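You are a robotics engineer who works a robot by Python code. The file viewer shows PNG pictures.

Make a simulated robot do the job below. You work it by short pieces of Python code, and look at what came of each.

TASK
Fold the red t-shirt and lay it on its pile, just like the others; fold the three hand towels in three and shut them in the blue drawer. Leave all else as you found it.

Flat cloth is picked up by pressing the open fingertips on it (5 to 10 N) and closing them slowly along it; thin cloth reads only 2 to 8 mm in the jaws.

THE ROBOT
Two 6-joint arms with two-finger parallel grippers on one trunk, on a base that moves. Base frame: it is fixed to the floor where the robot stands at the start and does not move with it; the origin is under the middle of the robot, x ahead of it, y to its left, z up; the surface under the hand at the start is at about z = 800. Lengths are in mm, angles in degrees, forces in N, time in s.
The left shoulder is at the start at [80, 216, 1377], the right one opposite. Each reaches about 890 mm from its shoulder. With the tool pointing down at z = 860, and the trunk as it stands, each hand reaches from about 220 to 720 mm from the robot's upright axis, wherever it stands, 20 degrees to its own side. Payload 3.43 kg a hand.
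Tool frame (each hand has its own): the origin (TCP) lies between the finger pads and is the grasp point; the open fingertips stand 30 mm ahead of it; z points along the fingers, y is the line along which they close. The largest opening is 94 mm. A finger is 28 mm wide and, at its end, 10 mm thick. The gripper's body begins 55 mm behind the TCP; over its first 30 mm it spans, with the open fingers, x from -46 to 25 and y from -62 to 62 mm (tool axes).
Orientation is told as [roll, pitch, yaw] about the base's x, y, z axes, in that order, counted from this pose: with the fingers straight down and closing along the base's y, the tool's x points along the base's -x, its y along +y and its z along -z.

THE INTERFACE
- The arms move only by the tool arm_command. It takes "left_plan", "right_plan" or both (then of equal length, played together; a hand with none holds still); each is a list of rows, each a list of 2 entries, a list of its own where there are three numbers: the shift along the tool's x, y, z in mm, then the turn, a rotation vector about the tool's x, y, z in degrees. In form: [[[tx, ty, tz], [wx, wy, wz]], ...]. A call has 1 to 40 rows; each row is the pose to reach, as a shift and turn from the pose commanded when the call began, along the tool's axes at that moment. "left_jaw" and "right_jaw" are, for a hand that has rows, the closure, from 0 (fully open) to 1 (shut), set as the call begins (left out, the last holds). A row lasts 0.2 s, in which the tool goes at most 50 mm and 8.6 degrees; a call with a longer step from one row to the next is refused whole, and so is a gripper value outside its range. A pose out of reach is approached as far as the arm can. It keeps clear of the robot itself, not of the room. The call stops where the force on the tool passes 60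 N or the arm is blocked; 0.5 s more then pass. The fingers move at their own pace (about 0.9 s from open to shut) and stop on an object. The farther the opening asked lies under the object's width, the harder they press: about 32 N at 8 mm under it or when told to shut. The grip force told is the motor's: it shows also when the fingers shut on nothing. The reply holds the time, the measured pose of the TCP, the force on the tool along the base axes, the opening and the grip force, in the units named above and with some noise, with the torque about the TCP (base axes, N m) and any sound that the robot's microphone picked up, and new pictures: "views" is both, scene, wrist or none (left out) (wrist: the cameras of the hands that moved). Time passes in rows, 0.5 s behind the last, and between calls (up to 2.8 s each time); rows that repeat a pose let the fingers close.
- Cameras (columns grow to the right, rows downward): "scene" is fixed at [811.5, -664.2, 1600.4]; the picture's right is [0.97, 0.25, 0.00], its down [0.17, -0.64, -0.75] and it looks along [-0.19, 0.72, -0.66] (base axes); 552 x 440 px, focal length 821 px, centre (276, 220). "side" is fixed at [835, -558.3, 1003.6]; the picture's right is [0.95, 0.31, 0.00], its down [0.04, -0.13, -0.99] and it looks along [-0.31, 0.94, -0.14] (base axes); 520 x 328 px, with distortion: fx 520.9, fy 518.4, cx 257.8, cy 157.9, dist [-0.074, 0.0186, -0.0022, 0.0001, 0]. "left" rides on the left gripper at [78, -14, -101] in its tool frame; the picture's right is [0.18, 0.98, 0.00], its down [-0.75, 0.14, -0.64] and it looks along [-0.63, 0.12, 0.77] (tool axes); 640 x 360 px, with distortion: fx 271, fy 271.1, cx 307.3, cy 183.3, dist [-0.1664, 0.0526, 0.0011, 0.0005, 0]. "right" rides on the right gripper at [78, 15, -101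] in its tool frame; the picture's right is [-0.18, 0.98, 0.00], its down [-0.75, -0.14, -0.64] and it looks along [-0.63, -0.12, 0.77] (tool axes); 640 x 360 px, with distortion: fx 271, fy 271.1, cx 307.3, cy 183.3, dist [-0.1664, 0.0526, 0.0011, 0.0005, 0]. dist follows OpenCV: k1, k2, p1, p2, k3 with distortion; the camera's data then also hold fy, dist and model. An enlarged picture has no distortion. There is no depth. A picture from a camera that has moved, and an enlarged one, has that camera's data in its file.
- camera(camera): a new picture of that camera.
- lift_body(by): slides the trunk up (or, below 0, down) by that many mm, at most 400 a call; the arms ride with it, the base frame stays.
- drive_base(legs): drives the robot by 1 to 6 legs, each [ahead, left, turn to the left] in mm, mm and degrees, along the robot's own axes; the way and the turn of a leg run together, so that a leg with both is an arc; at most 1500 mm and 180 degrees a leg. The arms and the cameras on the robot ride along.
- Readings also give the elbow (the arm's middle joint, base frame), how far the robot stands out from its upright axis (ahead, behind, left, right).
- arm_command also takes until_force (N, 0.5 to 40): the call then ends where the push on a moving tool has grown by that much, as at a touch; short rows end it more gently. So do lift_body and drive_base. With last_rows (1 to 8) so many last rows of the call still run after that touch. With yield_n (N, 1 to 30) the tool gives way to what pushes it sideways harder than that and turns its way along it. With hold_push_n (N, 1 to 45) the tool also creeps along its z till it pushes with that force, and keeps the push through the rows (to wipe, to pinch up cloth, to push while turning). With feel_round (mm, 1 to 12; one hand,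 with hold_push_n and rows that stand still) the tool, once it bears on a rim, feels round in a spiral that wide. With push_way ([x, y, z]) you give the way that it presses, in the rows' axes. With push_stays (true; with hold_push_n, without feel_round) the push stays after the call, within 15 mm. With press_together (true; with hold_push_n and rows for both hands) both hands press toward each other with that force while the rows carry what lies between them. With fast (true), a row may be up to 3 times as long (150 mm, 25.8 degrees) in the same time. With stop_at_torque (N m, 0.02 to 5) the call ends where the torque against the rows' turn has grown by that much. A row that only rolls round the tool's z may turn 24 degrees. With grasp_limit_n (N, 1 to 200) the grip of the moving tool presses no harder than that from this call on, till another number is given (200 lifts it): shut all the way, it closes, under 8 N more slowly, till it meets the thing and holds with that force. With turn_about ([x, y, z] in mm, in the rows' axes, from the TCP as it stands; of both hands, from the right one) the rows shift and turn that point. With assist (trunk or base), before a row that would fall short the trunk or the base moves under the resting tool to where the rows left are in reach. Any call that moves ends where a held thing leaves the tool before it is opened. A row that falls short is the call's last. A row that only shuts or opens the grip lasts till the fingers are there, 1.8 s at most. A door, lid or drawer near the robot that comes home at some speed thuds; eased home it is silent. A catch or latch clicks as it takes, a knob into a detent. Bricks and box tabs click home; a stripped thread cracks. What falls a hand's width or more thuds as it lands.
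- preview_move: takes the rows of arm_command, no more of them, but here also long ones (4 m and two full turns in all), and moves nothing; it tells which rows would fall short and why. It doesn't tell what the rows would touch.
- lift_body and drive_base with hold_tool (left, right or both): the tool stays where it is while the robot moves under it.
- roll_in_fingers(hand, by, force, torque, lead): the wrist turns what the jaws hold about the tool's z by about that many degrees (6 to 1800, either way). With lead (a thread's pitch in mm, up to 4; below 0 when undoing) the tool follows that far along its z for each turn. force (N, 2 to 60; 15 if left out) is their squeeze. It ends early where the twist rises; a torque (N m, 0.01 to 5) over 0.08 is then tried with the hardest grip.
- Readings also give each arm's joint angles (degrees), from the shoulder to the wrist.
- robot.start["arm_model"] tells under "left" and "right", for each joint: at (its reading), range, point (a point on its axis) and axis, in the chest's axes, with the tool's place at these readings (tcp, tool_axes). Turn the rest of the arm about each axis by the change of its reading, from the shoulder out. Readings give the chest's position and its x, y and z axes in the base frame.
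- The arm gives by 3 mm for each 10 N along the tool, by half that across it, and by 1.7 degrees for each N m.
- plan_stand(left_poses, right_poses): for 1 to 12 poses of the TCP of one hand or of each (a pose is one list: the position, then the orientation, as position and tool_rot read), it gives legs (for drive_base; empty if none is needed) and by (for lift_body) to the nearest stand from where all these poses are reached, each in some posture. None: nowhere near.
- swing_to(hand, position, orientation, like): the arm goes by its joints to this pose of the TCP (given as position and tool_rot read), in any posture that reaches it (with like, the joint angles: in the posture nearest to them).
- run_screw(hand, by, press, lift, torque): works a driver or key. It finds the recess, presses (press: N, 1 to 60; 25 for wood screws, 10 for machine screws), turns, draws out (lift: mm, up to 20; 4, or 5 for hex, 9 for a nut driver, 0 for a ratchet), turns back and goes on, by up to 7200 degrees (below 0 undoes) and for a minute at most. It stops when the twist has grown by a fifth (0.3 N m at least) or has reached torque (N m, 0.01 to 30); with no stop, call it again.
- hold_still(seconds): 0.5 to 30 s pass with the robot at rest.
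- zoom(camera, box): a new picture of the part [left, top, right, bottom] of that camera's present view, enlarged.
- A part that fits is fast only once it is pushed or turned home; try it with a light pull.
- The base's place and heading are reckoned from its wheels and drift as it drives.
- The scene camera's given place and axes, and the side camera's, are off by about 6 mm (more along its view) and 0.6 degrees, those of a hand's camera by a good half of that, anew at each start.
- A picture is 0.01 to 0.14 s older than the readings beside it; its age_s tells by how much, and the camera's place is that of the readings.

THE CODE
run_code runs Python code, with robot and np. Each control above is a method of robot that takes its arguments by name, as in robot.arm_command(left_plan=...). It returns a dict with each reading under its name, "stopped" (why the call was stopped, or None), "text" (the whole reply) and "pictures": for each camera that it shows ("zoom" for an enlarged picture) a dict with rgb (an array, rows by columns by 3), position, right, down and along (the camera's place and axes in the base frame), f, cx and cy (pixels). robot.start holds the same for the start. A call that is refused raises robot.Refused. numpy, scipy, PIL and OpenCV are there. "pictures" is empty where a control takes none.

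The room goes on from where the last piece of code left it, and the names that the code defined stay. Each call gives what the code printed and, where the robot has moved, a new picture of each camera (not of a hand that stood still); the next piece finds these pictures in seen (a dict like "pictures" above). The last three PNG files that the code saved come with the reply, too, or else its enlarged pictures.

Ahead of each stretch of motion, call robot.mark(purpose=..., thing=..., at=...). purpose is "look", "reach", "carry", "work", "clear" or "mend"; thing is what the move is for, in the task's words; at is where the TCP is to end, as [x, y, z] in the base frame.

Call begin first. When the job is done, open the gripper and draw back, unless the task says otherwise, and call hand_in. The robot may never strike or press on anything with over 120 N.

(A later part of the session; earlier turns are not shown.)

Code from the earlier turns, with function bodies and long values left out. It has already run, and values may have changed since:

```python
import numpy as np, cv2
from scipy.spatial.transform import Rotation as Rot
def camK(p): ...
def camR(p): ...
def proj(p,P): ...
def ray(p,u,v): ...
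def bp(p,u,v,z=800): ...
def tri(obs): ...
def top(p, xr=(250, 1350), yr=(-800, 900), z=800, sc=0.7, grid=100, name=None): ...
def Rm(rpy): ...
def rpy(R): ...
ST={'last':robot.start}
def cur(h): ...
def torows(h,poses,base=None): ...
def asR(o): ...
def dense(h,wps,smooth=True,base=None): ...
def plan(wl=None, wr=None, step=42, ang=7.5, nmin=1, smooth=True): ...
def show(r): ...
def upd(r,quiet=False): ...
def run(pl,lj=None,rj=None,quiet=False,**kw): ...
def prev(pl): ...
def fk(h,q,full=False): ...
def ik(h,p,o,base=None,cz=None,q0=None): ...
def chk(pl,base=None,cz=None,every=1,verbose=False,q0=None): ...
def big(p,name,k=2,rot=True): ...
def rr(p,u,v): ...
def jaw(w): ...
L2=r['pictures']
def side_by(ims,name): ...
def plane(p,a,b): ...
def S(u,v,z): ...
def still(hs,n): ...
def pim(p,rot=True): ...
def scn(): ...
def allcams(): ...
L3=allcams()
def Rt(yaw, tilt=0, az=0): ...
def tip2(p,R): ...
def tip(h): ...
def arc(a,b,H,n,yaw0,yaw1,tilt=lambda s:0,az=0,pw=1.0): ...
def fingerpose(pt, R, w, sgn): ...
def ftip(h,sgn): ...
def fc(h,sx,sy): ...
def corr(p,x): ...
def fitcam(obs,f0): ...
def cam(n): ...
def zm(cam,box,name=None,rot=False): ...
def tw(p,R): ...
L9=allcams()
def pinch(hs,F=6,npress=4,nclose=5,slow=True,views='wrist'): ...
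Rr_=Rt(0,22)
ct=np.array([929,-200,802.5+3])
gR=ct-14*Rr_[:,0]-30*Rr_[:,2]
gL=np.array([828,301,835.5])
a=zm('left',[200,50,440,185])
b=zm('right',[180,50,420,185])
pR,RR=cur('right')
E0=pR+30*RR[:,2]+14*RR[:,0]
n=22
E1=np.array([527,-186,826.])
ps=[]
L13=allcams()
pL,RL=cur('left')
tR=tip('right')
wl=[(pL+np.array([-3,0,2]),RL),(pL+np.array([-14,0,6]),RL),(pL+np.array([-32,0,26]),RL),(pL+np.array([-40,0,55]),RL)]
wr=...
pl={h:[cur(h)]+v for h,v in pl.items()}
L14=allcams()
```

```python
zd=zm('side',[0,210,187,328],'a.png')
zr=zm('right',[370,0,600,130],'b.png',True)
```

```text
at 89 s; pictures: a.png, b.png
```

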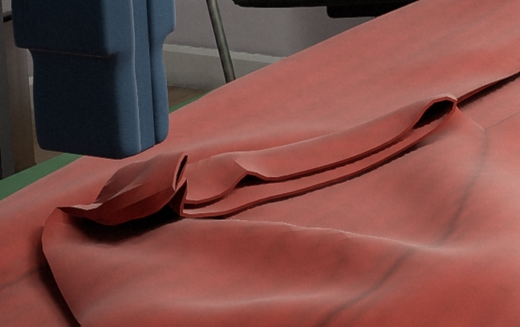

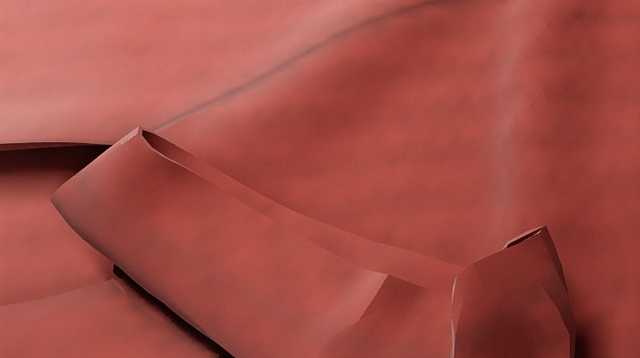

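```python
robot.mark(purpose='work',thing='smooth the far shoulder of the red t-shirt',at=[656,-286,835])
run(plan(None,[([612,-266,865],Rt(0)),([622,-266,837],Rt(0))],step=24),quiet=True)
pR,RR=cur('right')
pl={'right':[(pR,RR)]*2+[(pR+np.array([35*s,-17*s,0]),Rt(8*s)) for s in np.linspace(0,1,6)[1:]]}
r=run(pl,hold_push_n=3.5,quiet=True); print(r['right_position'],r['right_wrist_force'])
pR,RR=cur('right')
robot.mark(purpose='reach',thing='turned-back cuff of the red t-shirt',at=[600,-175,885])
r=run(plan(None,[(pR+np.array([0,0,22]),RR),([635,-230,885],Rt(-5)),([606,-178,885],Rt(-22))],step=30),rj=jaw(50),views='wrist')
L15=allcams()
top(L15['right'],xr=(450,800),yr=(-420,30),z=808,sc=1.8,grid=50,name='a.png')
top(L15['scene'],xr=(350,950),yr=(-300,450),z=806,sc=1.3,grid=50,name='b.png')
zd=zm('side',[0,190,219,328],'c.png')
```

```text
[657.5, -282.4, 835.2] [-2.0, 5.0, 2.9]
t=93.4 stopped=None
 left: p=[617.5, 307.6, 899.0] o=[-0.1, -0.1, -91.9] F=[-0.8, -1.1, -0.8] w=20.6 g=0.0 q=[15.4, -0.4, 0.0, 113.4, 0.1, -113.2, -107.5] el=[323.0, 225.0, 1014.0]
 right: p=[605.3, -177.4, 883.8] o=[-0.3, -0.6, -22.1] F=[0.1, -0.7, 0.8] w=49.8 g=0.1 q=[-6.9, -5.0, 0.0, 115.5, -0.5, -110.1, 29.0] el=[296.0, -215.0, 1013.0]
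 base=[209.5, -1.5, 0.3] chest=[209.8, 0.6, 1376.6] {"right joints allow a turn about the tool's z of": [140.0, -200.0]}
at 93 s; pictures: scene, right, side, a.png, b.png, c.png
```

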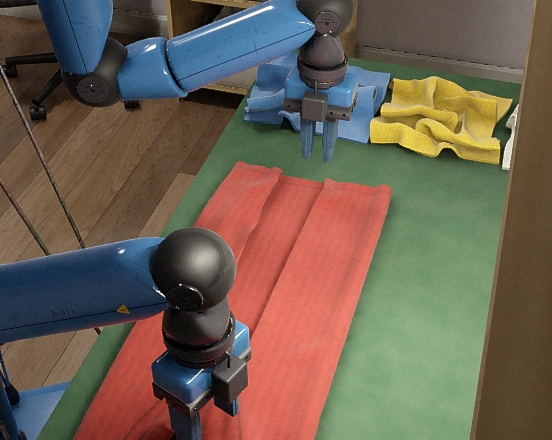

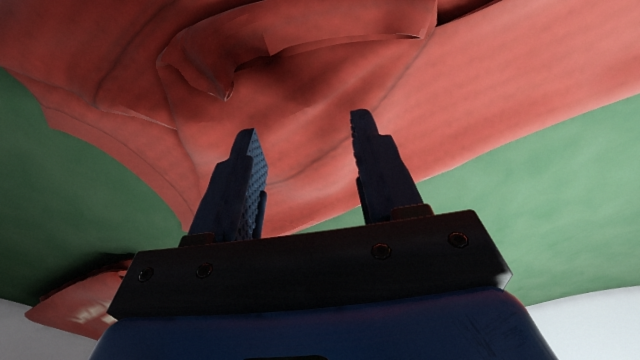

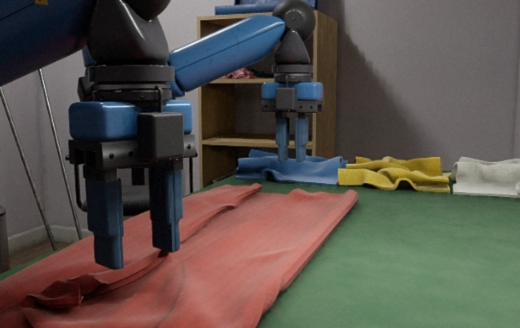

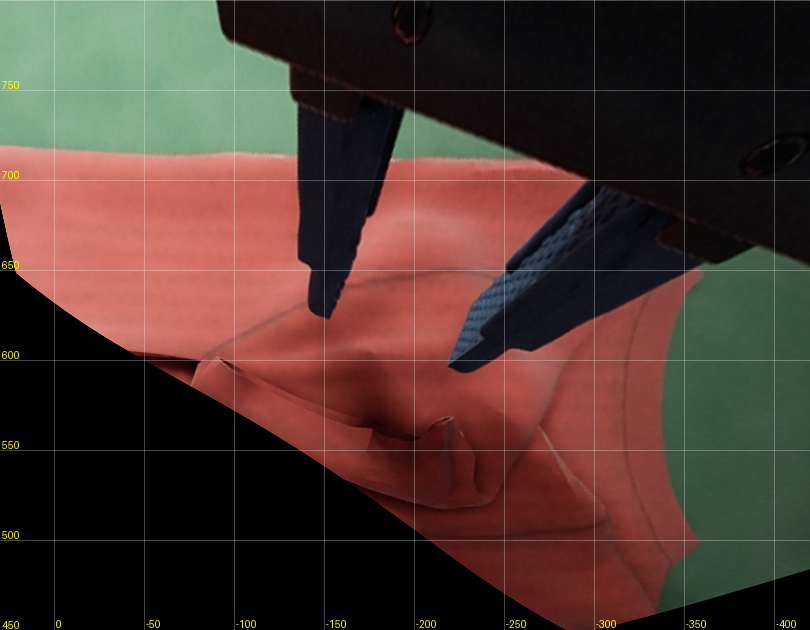

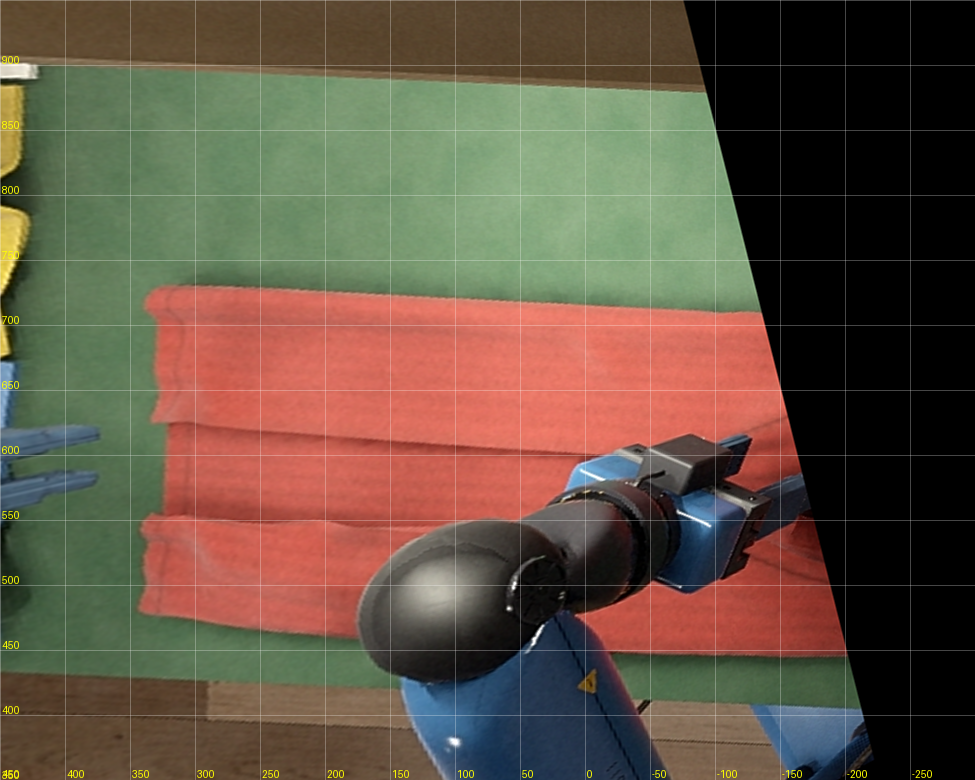

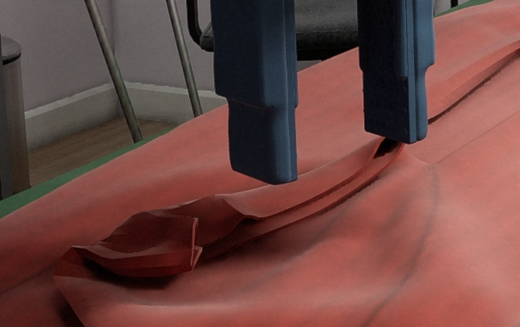

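```python
R_=L15['right']
for n,a,b in [('tip top',(231,93),(196,219)),('tip low',(226,101),(192,268)),('lip pleat',(270,54),(248,217)),('lip end',(422,37),(403,143)),('armpit',(436,27),(436,164)),('apex',(158,65),(57,262))]:
    print(n,tri([(R_,*a),(zd,*b)]))
```

```text
tip top (array([ 562.5, -203.4,  832.3]), [0.20803445115916885, 0.2080344511591613])
tip low (array([ 567.8, -215.3,  819.1]), [0.7702508765340644, 0.7702508765340647])
lip pleat (array([ 560.5, -172.5,  820.8]), [1.679812918605068, 1.6798129186052322])
lip end (array([592.1, -96.8, 830.9]), [0.8557931551347101, 0.8557931551348525])
armpit (array([598.5, -82.3, 815.8]), [1.5375216893015258, 1.5375216893012846])
apex (array([ 524.6, -232.6,  822.8]), [0.4262154902910788, 0.42621549029081957])
at 93 s; pictures: none, as the robot has not moved
```

```python
o=Rt(-18)
pl=plan(None,[([604,-190,848],o),([592,-186,843],o),([560,-176,843],o),([510,-161,846],o),([480,-150,866],o),([470,-140,895],o)],step=18); chk(pl)
robot.mark(purpose='mend',thing='turned-back cuff of the red t-shirt',at=[470,-140,895])
r=run(pl,views='wrist')
L15=allcams()
top(L15['right'],xr=(380,780),yr=(-420,30),z=808,sc=1.8,grid=50,name='a.png')
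zd=zm('side',[0,190,219,328],'c.png')
```

```text
right n 12 bad [] qmin [ -23.  -25.    0.  111.   -0. -109.   24.] qmax [  -5.   -6.    0.  134.   -0. -101.   41.] el zmin 1013
t=96.3 stopped=None
 left: p=[617.7, 307.4, 898.9] o=[-0.1, -0.1, -91.9] F=[-0.8, -1.1, -0.7] w=20.6 g=0.1 q=[15.4, -0.4, 0.0, 113.4, 0.1, -113.2, -107.5] el=[323.0, 225.0, 1014.0]
 right: p=[470.2, -140.5, 894.7] o=[0.1, -0.1, -18.0] F=[0.3, 0.3, -1.6] w=49.8 g=0.0 q=[-22.4, -24.9, 0.0, 133.7, 0.0, -108.7, 40.6] el=[181.0, -261.0, 1032.0]
 base=[209.5, -1.5, 0.3] chest=[210.2, 0.3, 1376.6] {"right joints allow a turn about the tool's z of": [130.0, -210.0]}
at 96 s; pictures: scene, right, side, a.png, c.png
```

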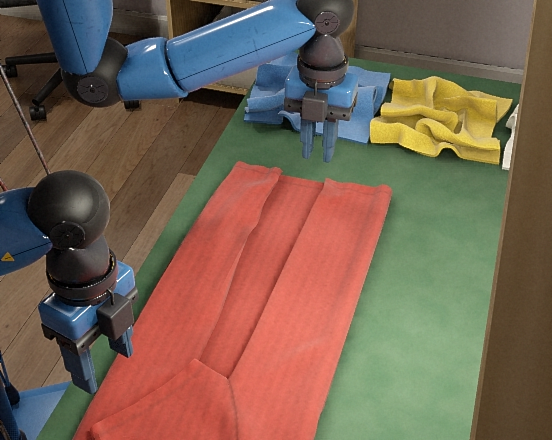

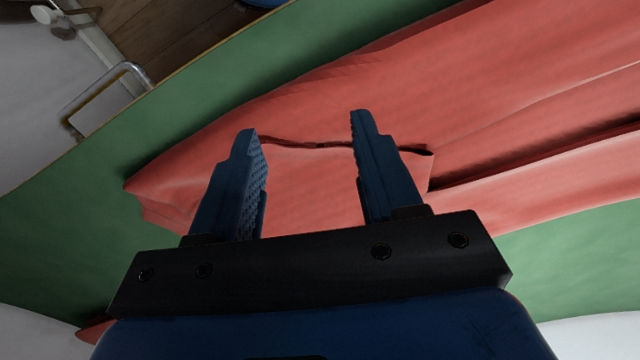

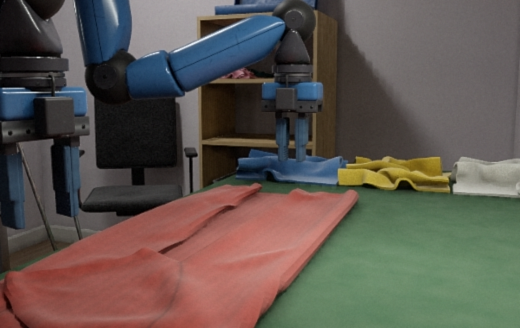

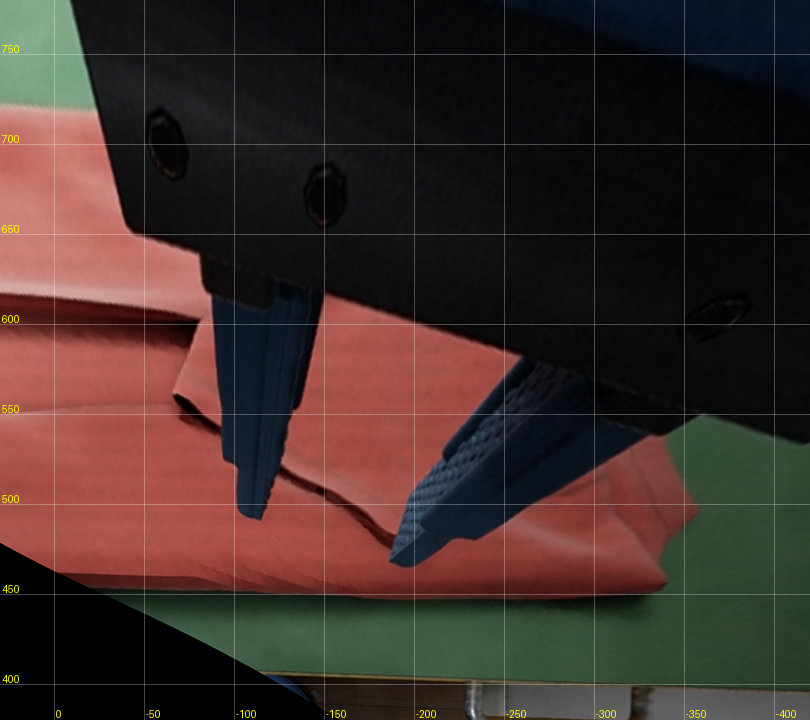

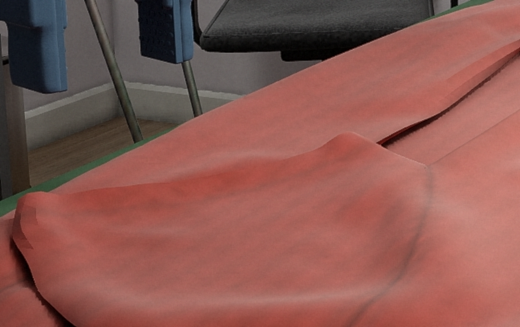

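```python
def segd(a0,a1,b0,b1):
    s=np.linspace(0,1,15)[:,None]; A=a0+(a1-a0)*s; B=b0+(b1-b0)*s
    return np.linalg.norm(A[:,None]-B[None],axis=-1).min()
def both(pl_,pr_,base,cz=1376.6,q=None,verbose=True):
    ql,el,PL=ik('left',*pl_,base=base,cz=cz,q0=None if q is None else q[0]); qr,er,PR=ik('right',*pr_,base=base,cz=cz,q0=None if q is None else q[1])
    def segs(P,p,R): return [(P[1],P[3]),(P[3],P[5]),(P[5],p),(p+78*R[:,0]-101*R[:,2],p-101*R[:,2])]
    d=min(segd(*a,*b) for a in segs(PL,np.array(pl_[0],float),pl_[1]) for b in segs(PR,np.array(pr_[0],float),pr_[1]))
    if verbose: print(base,'err',round(el),round(er),'gap',round(d),np.round(ql),np.round(qr),'elb',np.round(PL[3]),np.round(PR[3]))
    return (ql,qr),el,er,d
for b in ([209,20,25],[209,60,20],[209,140,0]):
    both(tw([492,305,803],Rt(0)),tw([712,303,803],Rt(0)),b)
for b in ([209,-310,25],[209,-290,20],[209,-300,0]):
    both(tw([468,-315,822],Rt(0)),tw([688,-320,822],Rt(0)),b)
    both(tw([478,-45,803],Rt(0)),tw([688,-48,803],Rt(0)),b)
l=L3['left']; l2=L2['left']; big(l,'a.png'); big(L9['left'],'b.png')
for y in (-720,-790):
  print([np.round(l['position']+ray(l,*uv)*(y-l['position'][1])/ray(l,*uv)[1]) for uv in [(90,222),(140,224),(0,275),(0,345),(95,350)]])
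```

```text
[209, 20, 25] err 0 0 gap 142 [ -15.   -8.    0.  109.    0. -101.  -11.] [-28.  37.   0.  46.   0. -84.  53.] elb [ 179.  247. 1013.] [ 523.   55. 1110.]
[209, 60, 20] err 0 0 gap 142 [ -17.  -12.    0.  112.    0. -101.   -3.] [-30.  34.   0.  52.   0. -86.  50.] elb [ 174.  288. 1014.] [ 509.   63. 1098.]
[209, 140, 0] err 0 0 gap 142 [-14. -23.   0. 122.   0. -98.  14.] [-42.  40.   0.  42.   0. -82.  42.] elb [ 182.  382. 1030.] [ 482.   97. 1121.]
[209, -310, 25] err 0 0 gap 100 [ -65.    1.    0.  103.    0. -104.   40.] [  -1.   -1.    0.  105.   -0. -104.   26.] elb [ 226. -111. 1015.] [ 402. -457. 1014.]
[209, -310, 25] err 0 0 gap 132 [ -18.  -10.    0.  111.    0. -101.   -7.] [-28.  30.   0.  59.   0. -89.  53.] elb [ 162.  -84. 1014.] [ 499. -302. 1080.]
[209, -290, 20] err 0 0 gap 93 [ -65.    1.    0.  103.    0. -104.   45.] [  -4.    1.    0.  103.   -0. -104.   24.] elb [ 243.  -92. 1015.] [ 398. -448. 1015.]
[209, -290, 20] err 0 0 gap 132 [ -17.  -14.    0.  114.    0. -101.   -3.] [-32.  31.   0.  58.   0. -88.  52.] elb [ 160.  -63. 1016.] [ 492. -296. 1083.]
[209, -300, 0] err 0 0 gap 102 [ -52.  -10.    0.  114.    0. -105.   52.] [ -26.   14.    0.   86.   -0. -101.   26.] elb [ 274.  -65. 1013.] [ 402. -460. 1035.]
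[209, -300, 0] err 0 15 gap 132 [ 12. -26.   0. 123.   0. -97. -12.] [-50.  55.   0.  12.   0. -66.  50.] elb [ 165. -110. 1035.] [ 495. -274. 1200.]
[array([-641., -720.,  112.]), array([-369., -720.,   84.]), array([-821., -720.,  439.]), array([-581., -720.,  681.]), array([-264., -720.,  688.])]
[array([-706., -790.,   59.]), array([-416., -790.,   29.]), array([-897., -790.,  406.]), array([-642., -790.,  663.]), array([-305., -790.,  671.])]
at 96 s; pictures: a.png, b.png
```

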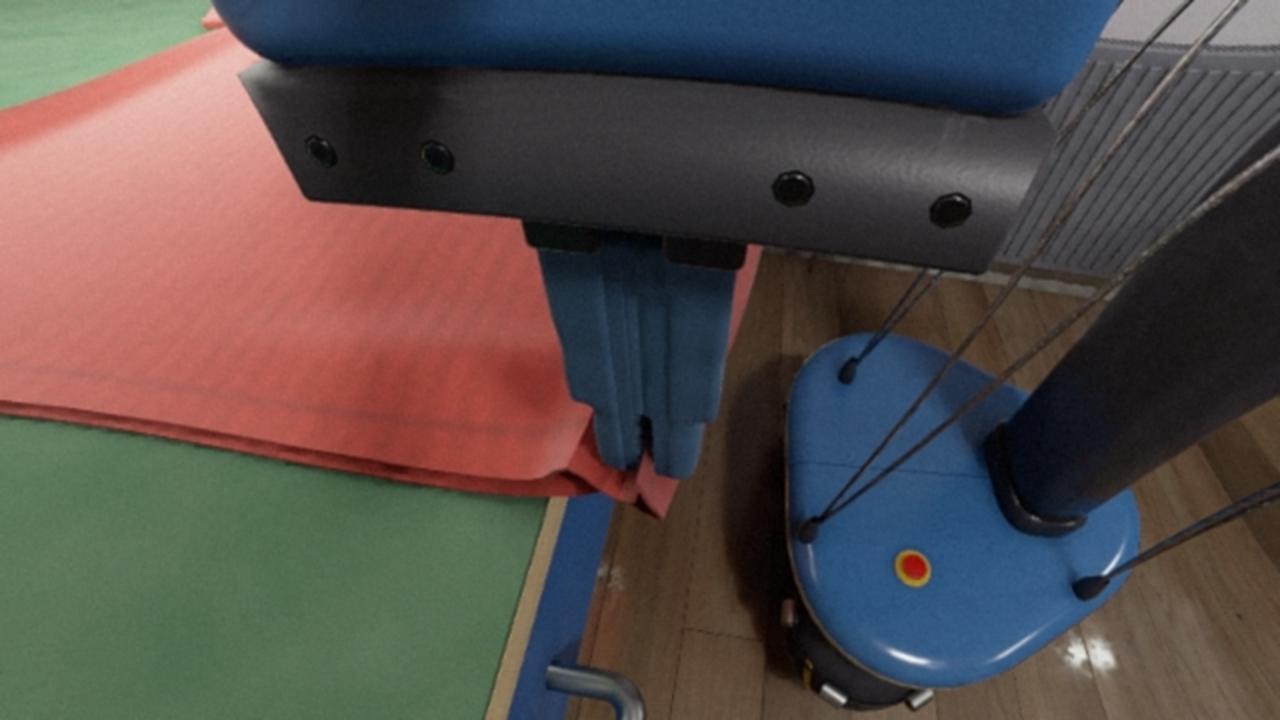

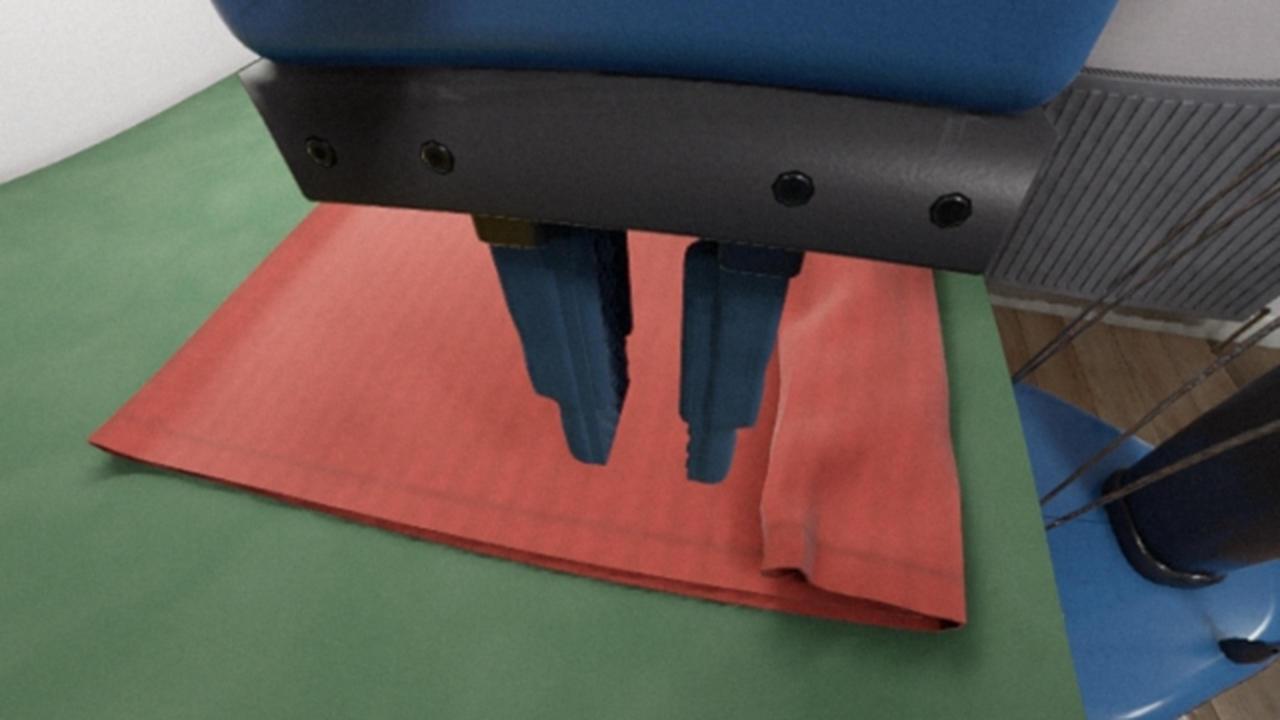

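```python
def Rz(a): return Rot.from_euler('z',a,degrees=True).as_matrix()
def basepose(): return np.array(ST['last']['robot x, y, heading'],float)
def pre(pose,goal):
    # where the tool must stand now so as to be at pose once the base is at goal
    b=basepose(); Q=Rz(b[2]-goal[2])
    return (Q@(np.array(pose[0],float)-[goal[0],goal[1],0])+[b[0],b[1],0],Q@asR(pose[1]))
def leg(goal):
    b=basepose(); d=Rz(-b[2])[:2,:2]@(np.array(goal[:2])-b[:2]); a=np.radians(goal[2]-b[2])
    if abs(a)>1e-3:
        V=np.array([[np.sin(a),-(1-np.cos(a))],[1-np.cos(a),np.sin(a)]])/a; d=np.linalg.solve(V,d)
    return [float(d[0]),float(d[1]),float(np.degrees(a))]
def drive(goal,quiet=False,**kw): return upd(robot.drive_base(legs=[leg(goal)],**kw),quiet)
r_=L15['right']; print('valve',[np.round(r_['position']+ray(r_,45,15)*(y-r_['position'][1])/ray(r_,45,15)[1]) for y in (-700,-750)])
G=[196,20,25]
pl=plan([pre(([494,308,890],Rt(-2)),G)],[pre(([712,305,890],Rt(-2)),G)]); chk(pl); print(leg(G))
for i in range(0,len(pl['left']),3): both(pl['left'][i],pl['right'][i],list(basepose()))
robot.mark(purpose='reach',thing='hem of the red t-shirt',at=[712,305,890])
run(pl,lj=jaw(48),rj=jaw(48),grasp_limit_n=200,quiet=True)
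r=drive(G)
L16=allcams()
side_by([top(L16['left'],xr=(400,700),yr=(150,450),z=805,sc=2,grid=50),top(L16['right'],xr=(600,900),yr=(150,450),z=805,sc=2,grid=50)],'a.png')
```

```text
valve [array([ 135., -700.,  275.]), array([ 113., -750.,  215.])]
left n 9 bad [] qmin [ -14.   -4.    0.  114.    0. -113.  -97.] qmax [  12.   -1.    0.  116.    0. -112.  -13.] el zmin 1013
right n 9 bad [] qmin [ -27.  -17.    0.   56.   -0. -112.   43.] qmax [-24.  37.   0. 128.   0. -94.  54.] el zmin 1013
[-8.529810327547617, 24.120886114150068, 24.7]
[np.float64(209.5), np.float64(-1.5), np.float64(0.3)] err 0 0 gap 335 [  12.   -1.    0.  114.    0. -113.  -97.] [ -24.  -17.    0.  128.    0. -111.   43.] elb [ 317.  221. 1014.] [ 223. -247. 1020.]
[np.float64(209.5), np.float64(-1.5), np.float64(0.3)] err 0 0 gap 270 [   3.   -3.    0.  116.    0. -113.  -66.] [ -26.    2.    0.  109.   -0. -111.   48.] elb [ 303.  215. 1013.] [ 337. -194. 1016.]
[np.float64(209.5), np.float64(-1.5), np.float64(0.3)] err 0 0 gap 148 [  -8.   -4.    0.  116.    0. -112.  -34.] [ -26.   22.    0.   82.   -0. -104.   51.] elb [ 299.  213. 1013.] [ 441. -141. 1054.]
t=100.6 stopped=None
 left: p=[497.1, 304.7, 889.7] o=[0.4, 0.1, -2.5] F=[-0.5, -0.5, 0.6] w=48.5 g=0.1 q=[-15.0, -4.0, 0.0, 115.6, -0.4, -111.5, -12.1] el=[192.0, 253.0, 1013.0]
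 right: p=[716.0, 300.4, 890.0] o=[0.3, 0.4, -2.3] F=[0.2, 1.2, -0.3] w=49.8 g=0.1 q=[-26.5, 37.2, 0.0, 56.8, 0.5, -93.9, 53.3] el=[515.0, 52.0, 1110.0]
 base=[194.7, 20.5, 24.6] chest=[198.0, 20.8, 1376.6]
at 101 s; pictures: scene, right, left, side, a.png
```

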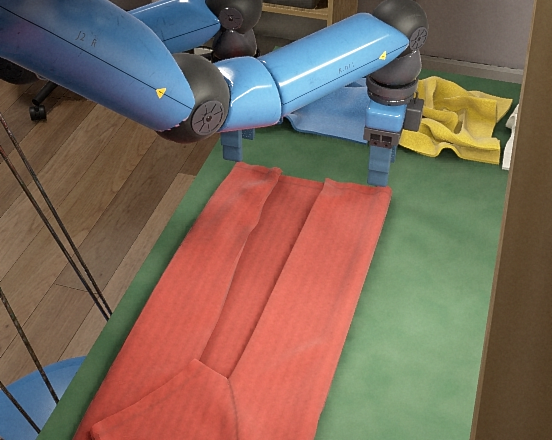

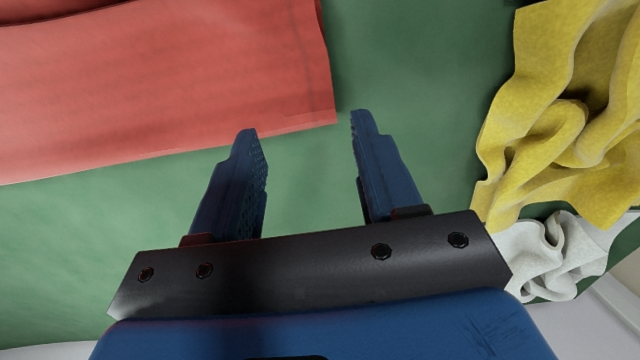

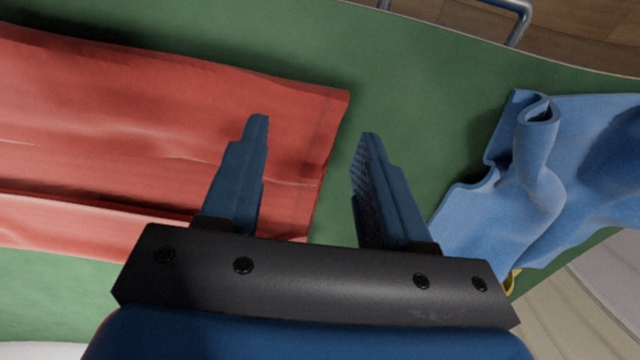

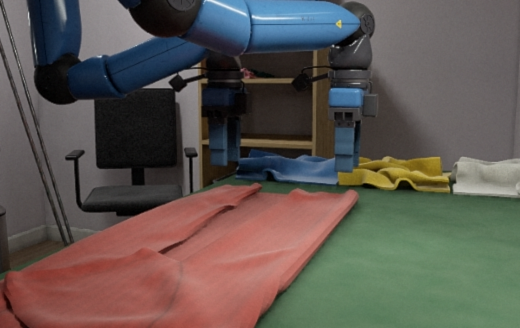

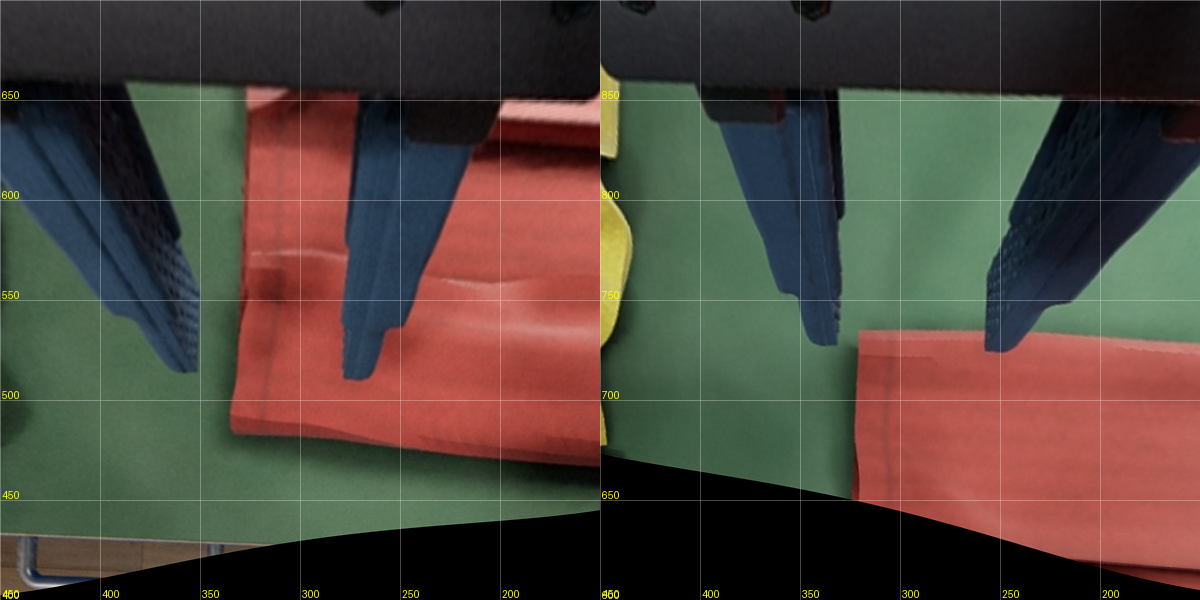

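```python
def edge_close(hs,dirs,w0,w1=5,F=5,views='wrist',extra=3):
    # close while the hand shifts along dirs, so that the finger on that side stays put
    d=(w0-w1)/2; n=max(1,int(round((w0-w1)/104/0.2)))
    pl={h:[(cur(h)[0]+np.array(dirs[h],float)*d*min(1,(i+1)/n),cur(h)[1]) for i in range(n+extra)] for h in hs}
    kw={('lj' if h=='left' else 'rj'):1 for h in hs}
    if F: kw['hold_push_n']=F
    return run(pl,views=views,**kw)
Rg=Rt(-2,4,-92)
gL=tw([494,315,807],Rg); gR=tw([712,303,807],Rg)
robot.mark(purpose='reach',thing='hem of the red t-shirt',at=list(gR[0]))
run(plan([(gL[0]+[0,0,22],Rg),gL],[(gR[0]+[0,0,22],Rg),gR],step=20),quiet=True)
robot.mark(purpose='work',thing='pinch up the hem of the red t-shirt',at=list(gR[0]+[0,-22,-3]))
r=run(still(['left','right'],4),hold_push_n=5.5,views='wrist')
a=zm('left',[200,50,440,185]); b=zm('right',[180,50,420,185]); side_by([pim(a),pim(b)],'a.png')
```

```text
t=103.0 stopped=None
 left: p=[493.0, 317.6, 834.9] o=[-4.1, -0.2, -2.1] F=[0.2, 1.0, 1.2] w=48.5 g=0.5 q=[-10.0, -5.1, 0.0, 106.6, 4.1, -102.5, -15.8] el=[185.0, 253.0, 1013.0]
 right: p=[710.9, 305.2, 833.9] o=[-4.3, 0.0, -1.8] F=[-1.2, 0.2, 4.3] w=46.9 g=0.1 q=[-28.1, 44.0, 0.0, 33.8, -2.5, -81.3, 54.9] el=[528.0, 80.0, 1142.0]
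 base=[194.5, 20.7, 24.6] chest=[196.6, 22.0, 1376.6] {"left joints allow a turn about the tool's z of": [150.0, -180.0], "right joints allow a turn about the tool's z of": [110.0, -220.0]}
at 103 s; pictures: scene, right, left, side, a.png
```

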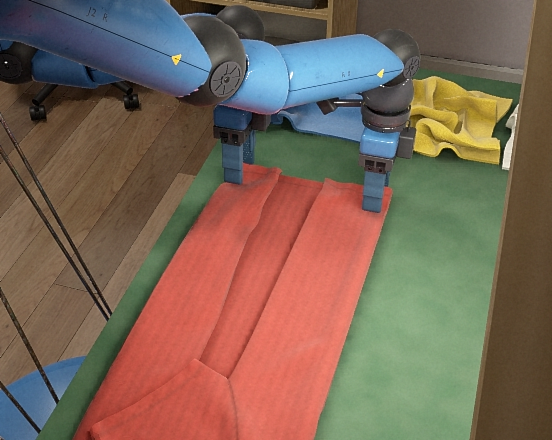

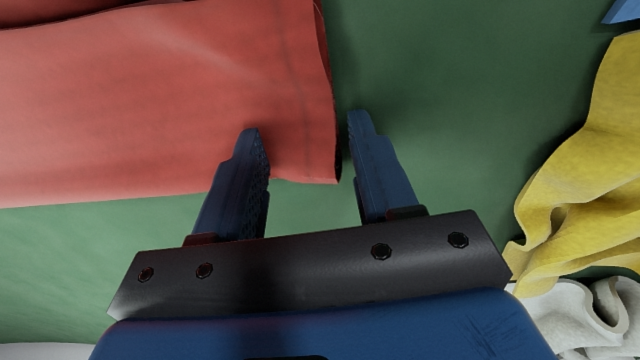

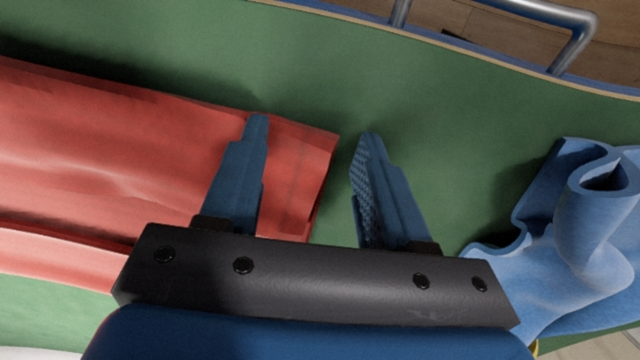

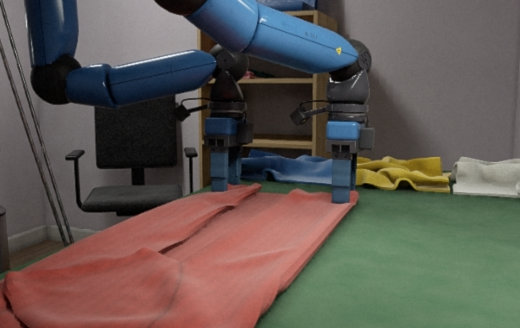

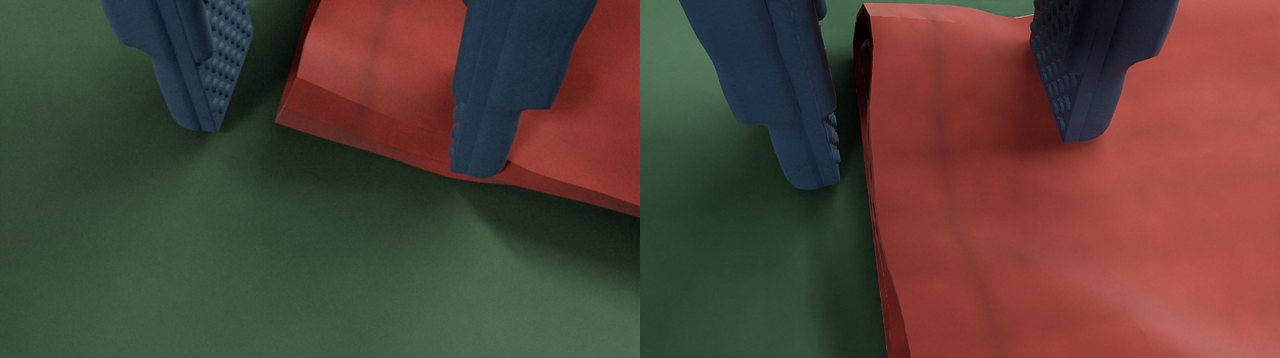

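```python
r=run(still(['left','right'],3),hold_push_n=6,quiet=True); print(r['left_position'],r['left_wrist_force'],r['right_position'],r['right_wrist_force'])
r=edge_close(['left','right'],{'left':[0,-1,0],'right':[0,-1,0]},48,6,F=6)
a=zm('left',[200,50,440,185]); b=zm('right',[180,50,420,185]); side_by([pim(a),pim(b)],'a.png')
zd=zm('side',[190,140,380,260],'c.png')
```

```text
[493.2, 317.6, 833.4] [1.6, 0.2, 3.0] [710.6, 305.1, 833.5] [-1.1, -0.6, 4.8]
t=105.5 stopped=None
 left: p=[493.2, 296.6, 834.1] o=[-4.0, -0.6, -2.2] F=[0.3, 2.4, 5.5] w=3.7 g=32.1 q=[-13.6, -5.9, 0.0, 107.2, 4.2, -101.6, -12.4] el=[179.0, 251.0, 1012.0]
 right: p=[711.2, 284.2, 833.8] o=[-4.2, -0.2, -2.0] F=[-0.4, -2.3, 6.1] w=8.5 g=17.2 q=[-26.8, 38.6, 0.0, 43.8, -2.7, -85.7, 53.6] el=[518.0, 58.0, 1116.0]
 base=[194.4, 20.7, 24.6] chest=[195.5, 21.1, 1376.6] {"left joints allow a turn about the tool's z of": [160.0, -180.0], "right joints allow a turn about the tool's z of": [110.0, -220.0]}
at 106 s; pictures: scene, right, left, side, a.png, c.png
```

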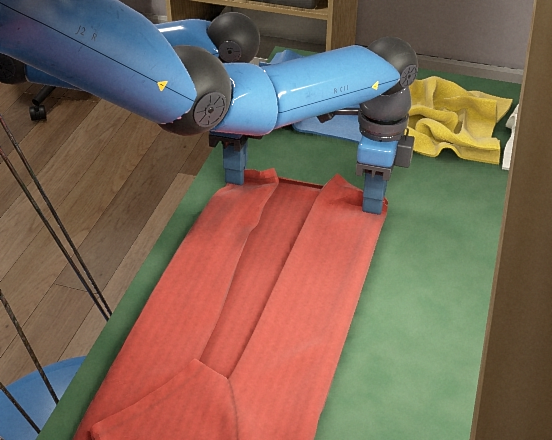

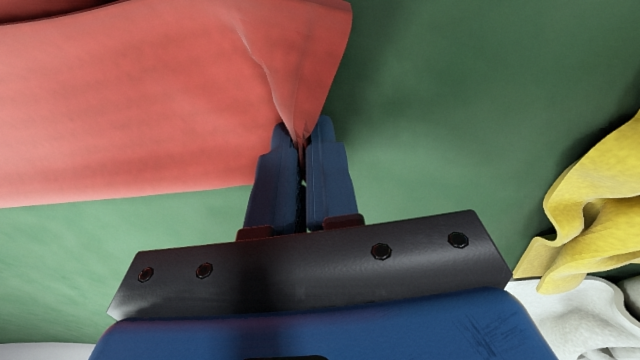

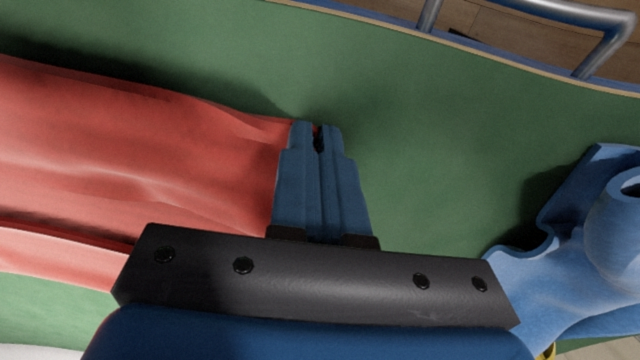

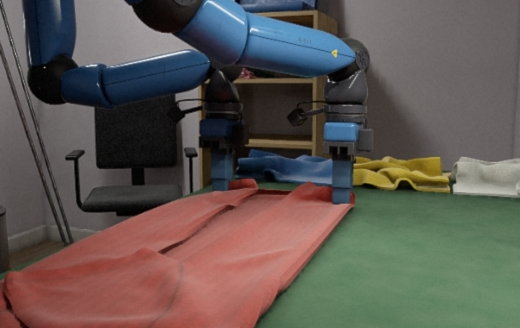

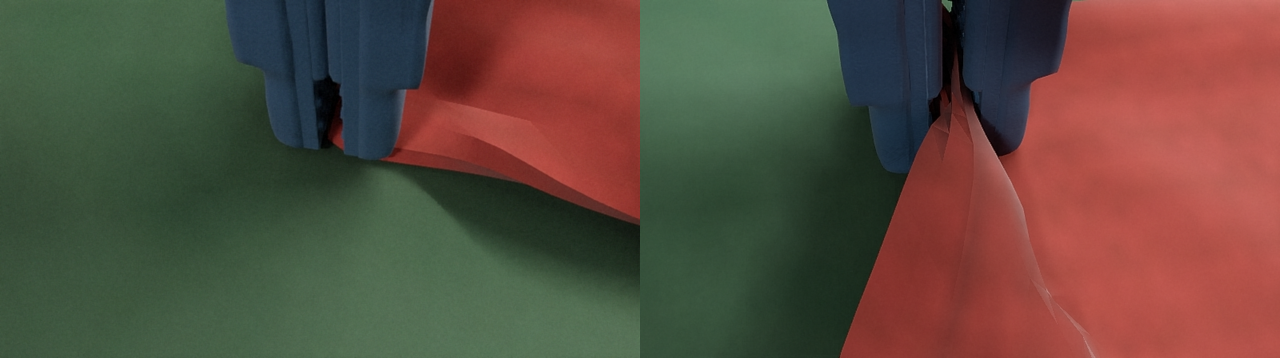

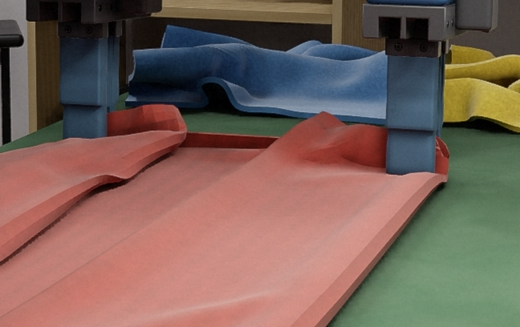

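```python
tl,tr=tip('left'),tip('right')
wl=[tw(tl+[-1,-22,20],Rt(-2,2,-92)),tw(tl+[-4,-90,85],Rt(-2,8)),tw(tl+[-7,-160,118],Rt(-2,13))]
wr=[tw(tr+[-1,-22,20],Rt(-2,2,-92)),tw(tr+[-3,-90,85],Rt(-2,8)),tw(tr+[-5,-160,118],Rt(-2,13))]
pl=plan(wl,wr,step=24); chk(pl)
for i in range(0,len(pl['left']),4): both(pl['left'][i],pl['right'][i],[round(float(v),1) for v in basepose()])
both(tw([466,-308,825],Rt(-2)),tw([690,-316,825],Rt(-2)),[183,-335,24.6])
robot.mark(purpose='work',thing='fold the red t-shirt in half',at=[690,-316,855])
r=run(pl,lj=1,rj=1,views='both')
```

```text
left n 9 bad [] qmin [ -49.   -9.    0.  110.   -6. -110.   -8.] qmax [ -18.   -6.    0.  129.    3. -104.   20.] el zmin 1012
right n 9 bad [] qmin [ -25.   10.    0.   56.   -9. -109.   40.] qmax [-17.  34.   0. 109.  -2. -91.  52.] el zmin 1027
[194.4, 20.7, 24.6] err 0 0 gap 140 [ -18.   -6.    0.  110.    3. -104.   -8.] [-25.  34.   0.  56.  -2. -91.  52.] elb [ 178.  250. 1012.] [ 506.   34. 1095.]
[194.4, 20.7, 24.6] err 0 0 gap 139 [ -31.   -8.    0.  124.   -1. -108.    5.] [ -22.   20.    0.   88.   -5. -104.   47.] elb [ 161.  252. 1013.] [ 466.  -25. 1050.]
[194.4, 20.7, 24.6] err 0 0 gap 137 [ -49.   -7.    0.  129.   -6. -110.   20.] [ -17.   10.    0.  109.   -9. -109.   40.] elb [ 171.  253. 1013.] [ 433.  -74. 1027.]
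[183, -335, 24.6] err 0 0 gap 112 [ -59.    1.    0.  103.    0. -105.   32.] [  -3.    6.    0.   98.   -0. -104.   30.] elb [ 203. -131. 1015.] [ 409. -464. 1020.]
t=107.8 stopped=None
 left: p=[481.0, 133.8, 949.4] o=[0.3, -12.4, -1.7] F=[-0.2, 0.4, 0.6] w=3.7 g=32.2 q=[-48.9, -6.9, 0.0, 128.9, -5.4, -110.6, 20.4] el=[174.0, 254.0, 1013.0]
 right: p=[699.0, 121.3, 948.1] o=[0.5, -12.6, -2.1] F=[-0.7, 0.9, 1.2] w=7.7 g=28.6 q=[-17.1, 10.1, 0.0, 109.0, -8.8, -109.3, 40.0] el=[433.0, -75.0, 1025.9]
 base=[194.5, 20.6, 24.6] chest=[196.5, 21.3, 1376.6] {"left joints allow a turn about the tool's z of": [190.0, -110.0], "right joints allow a turn about the tool's z of": [130.0, -210.0]}
at 108 s; pictures: scene, right, left, side
```

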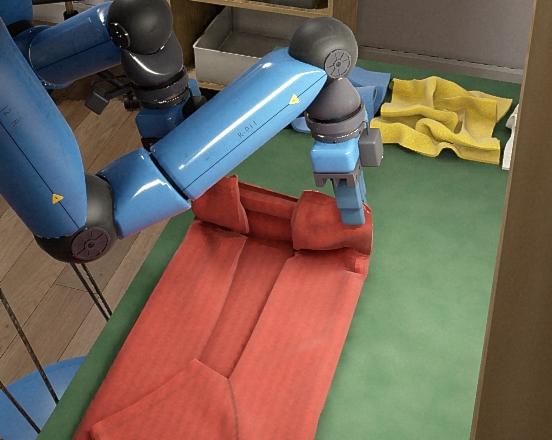

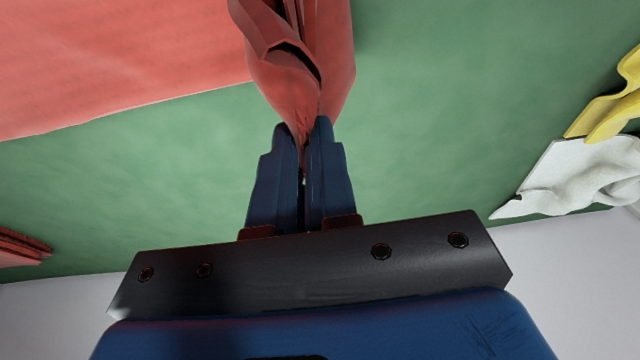

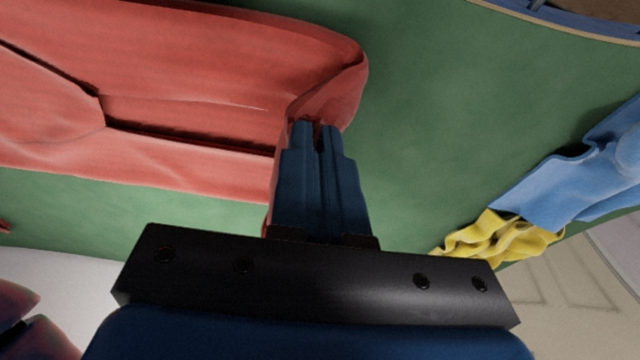

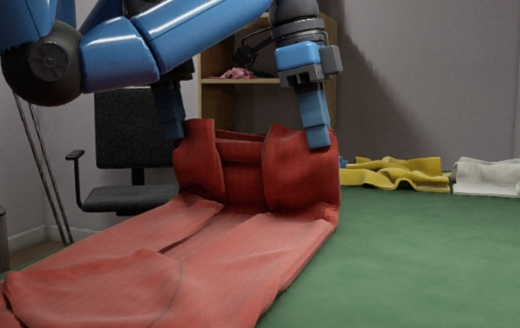

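```python
r=drive([183,-335,24.6])
L17=allcams()
side_by([top(L17['left'],xr=(380,780),yr=(-420,30),z=805,sc=1.4,grid=50),top(L17['right'],xr=(550,950),yr=(-420,30),z=805,sc=1.4,grid=50)],'a.png')
top(L17['scene'],xr=(350,950),yr=(-300,300),z=810,sc=1.3,grid=50,name='b.png')
```

```text
t=111.5 stopped=None
 left: p=[473.7, -225.3, 948.9] o=[0.3, -12.3, -1.4] F=[1.6, -0.6, -0.6] w=3.7 g=32.3 q=[-48.8, -6.9, 0.0, 128.9, -5.3, -110.6, 20.3] el=[166.0, -107.0, 1013.0]
 right: p=[692.0, -237.1, 947.7] o=[0.6, -13.0, -1.8] F=[0.5, 0.0, 0.7] w=7.7 g=29.6 q=[-17.3, 9.9, 0.0, 109.1, -9.1, -109.0, 40.1] el=[426.0, -435.0, 1026.0]
 base=[188.8, -341.9, 24.7] chest=[190.0, -339.8, 1376.6]
at 112 s; pictures: scene, right, left, side, a.png, b.png
```

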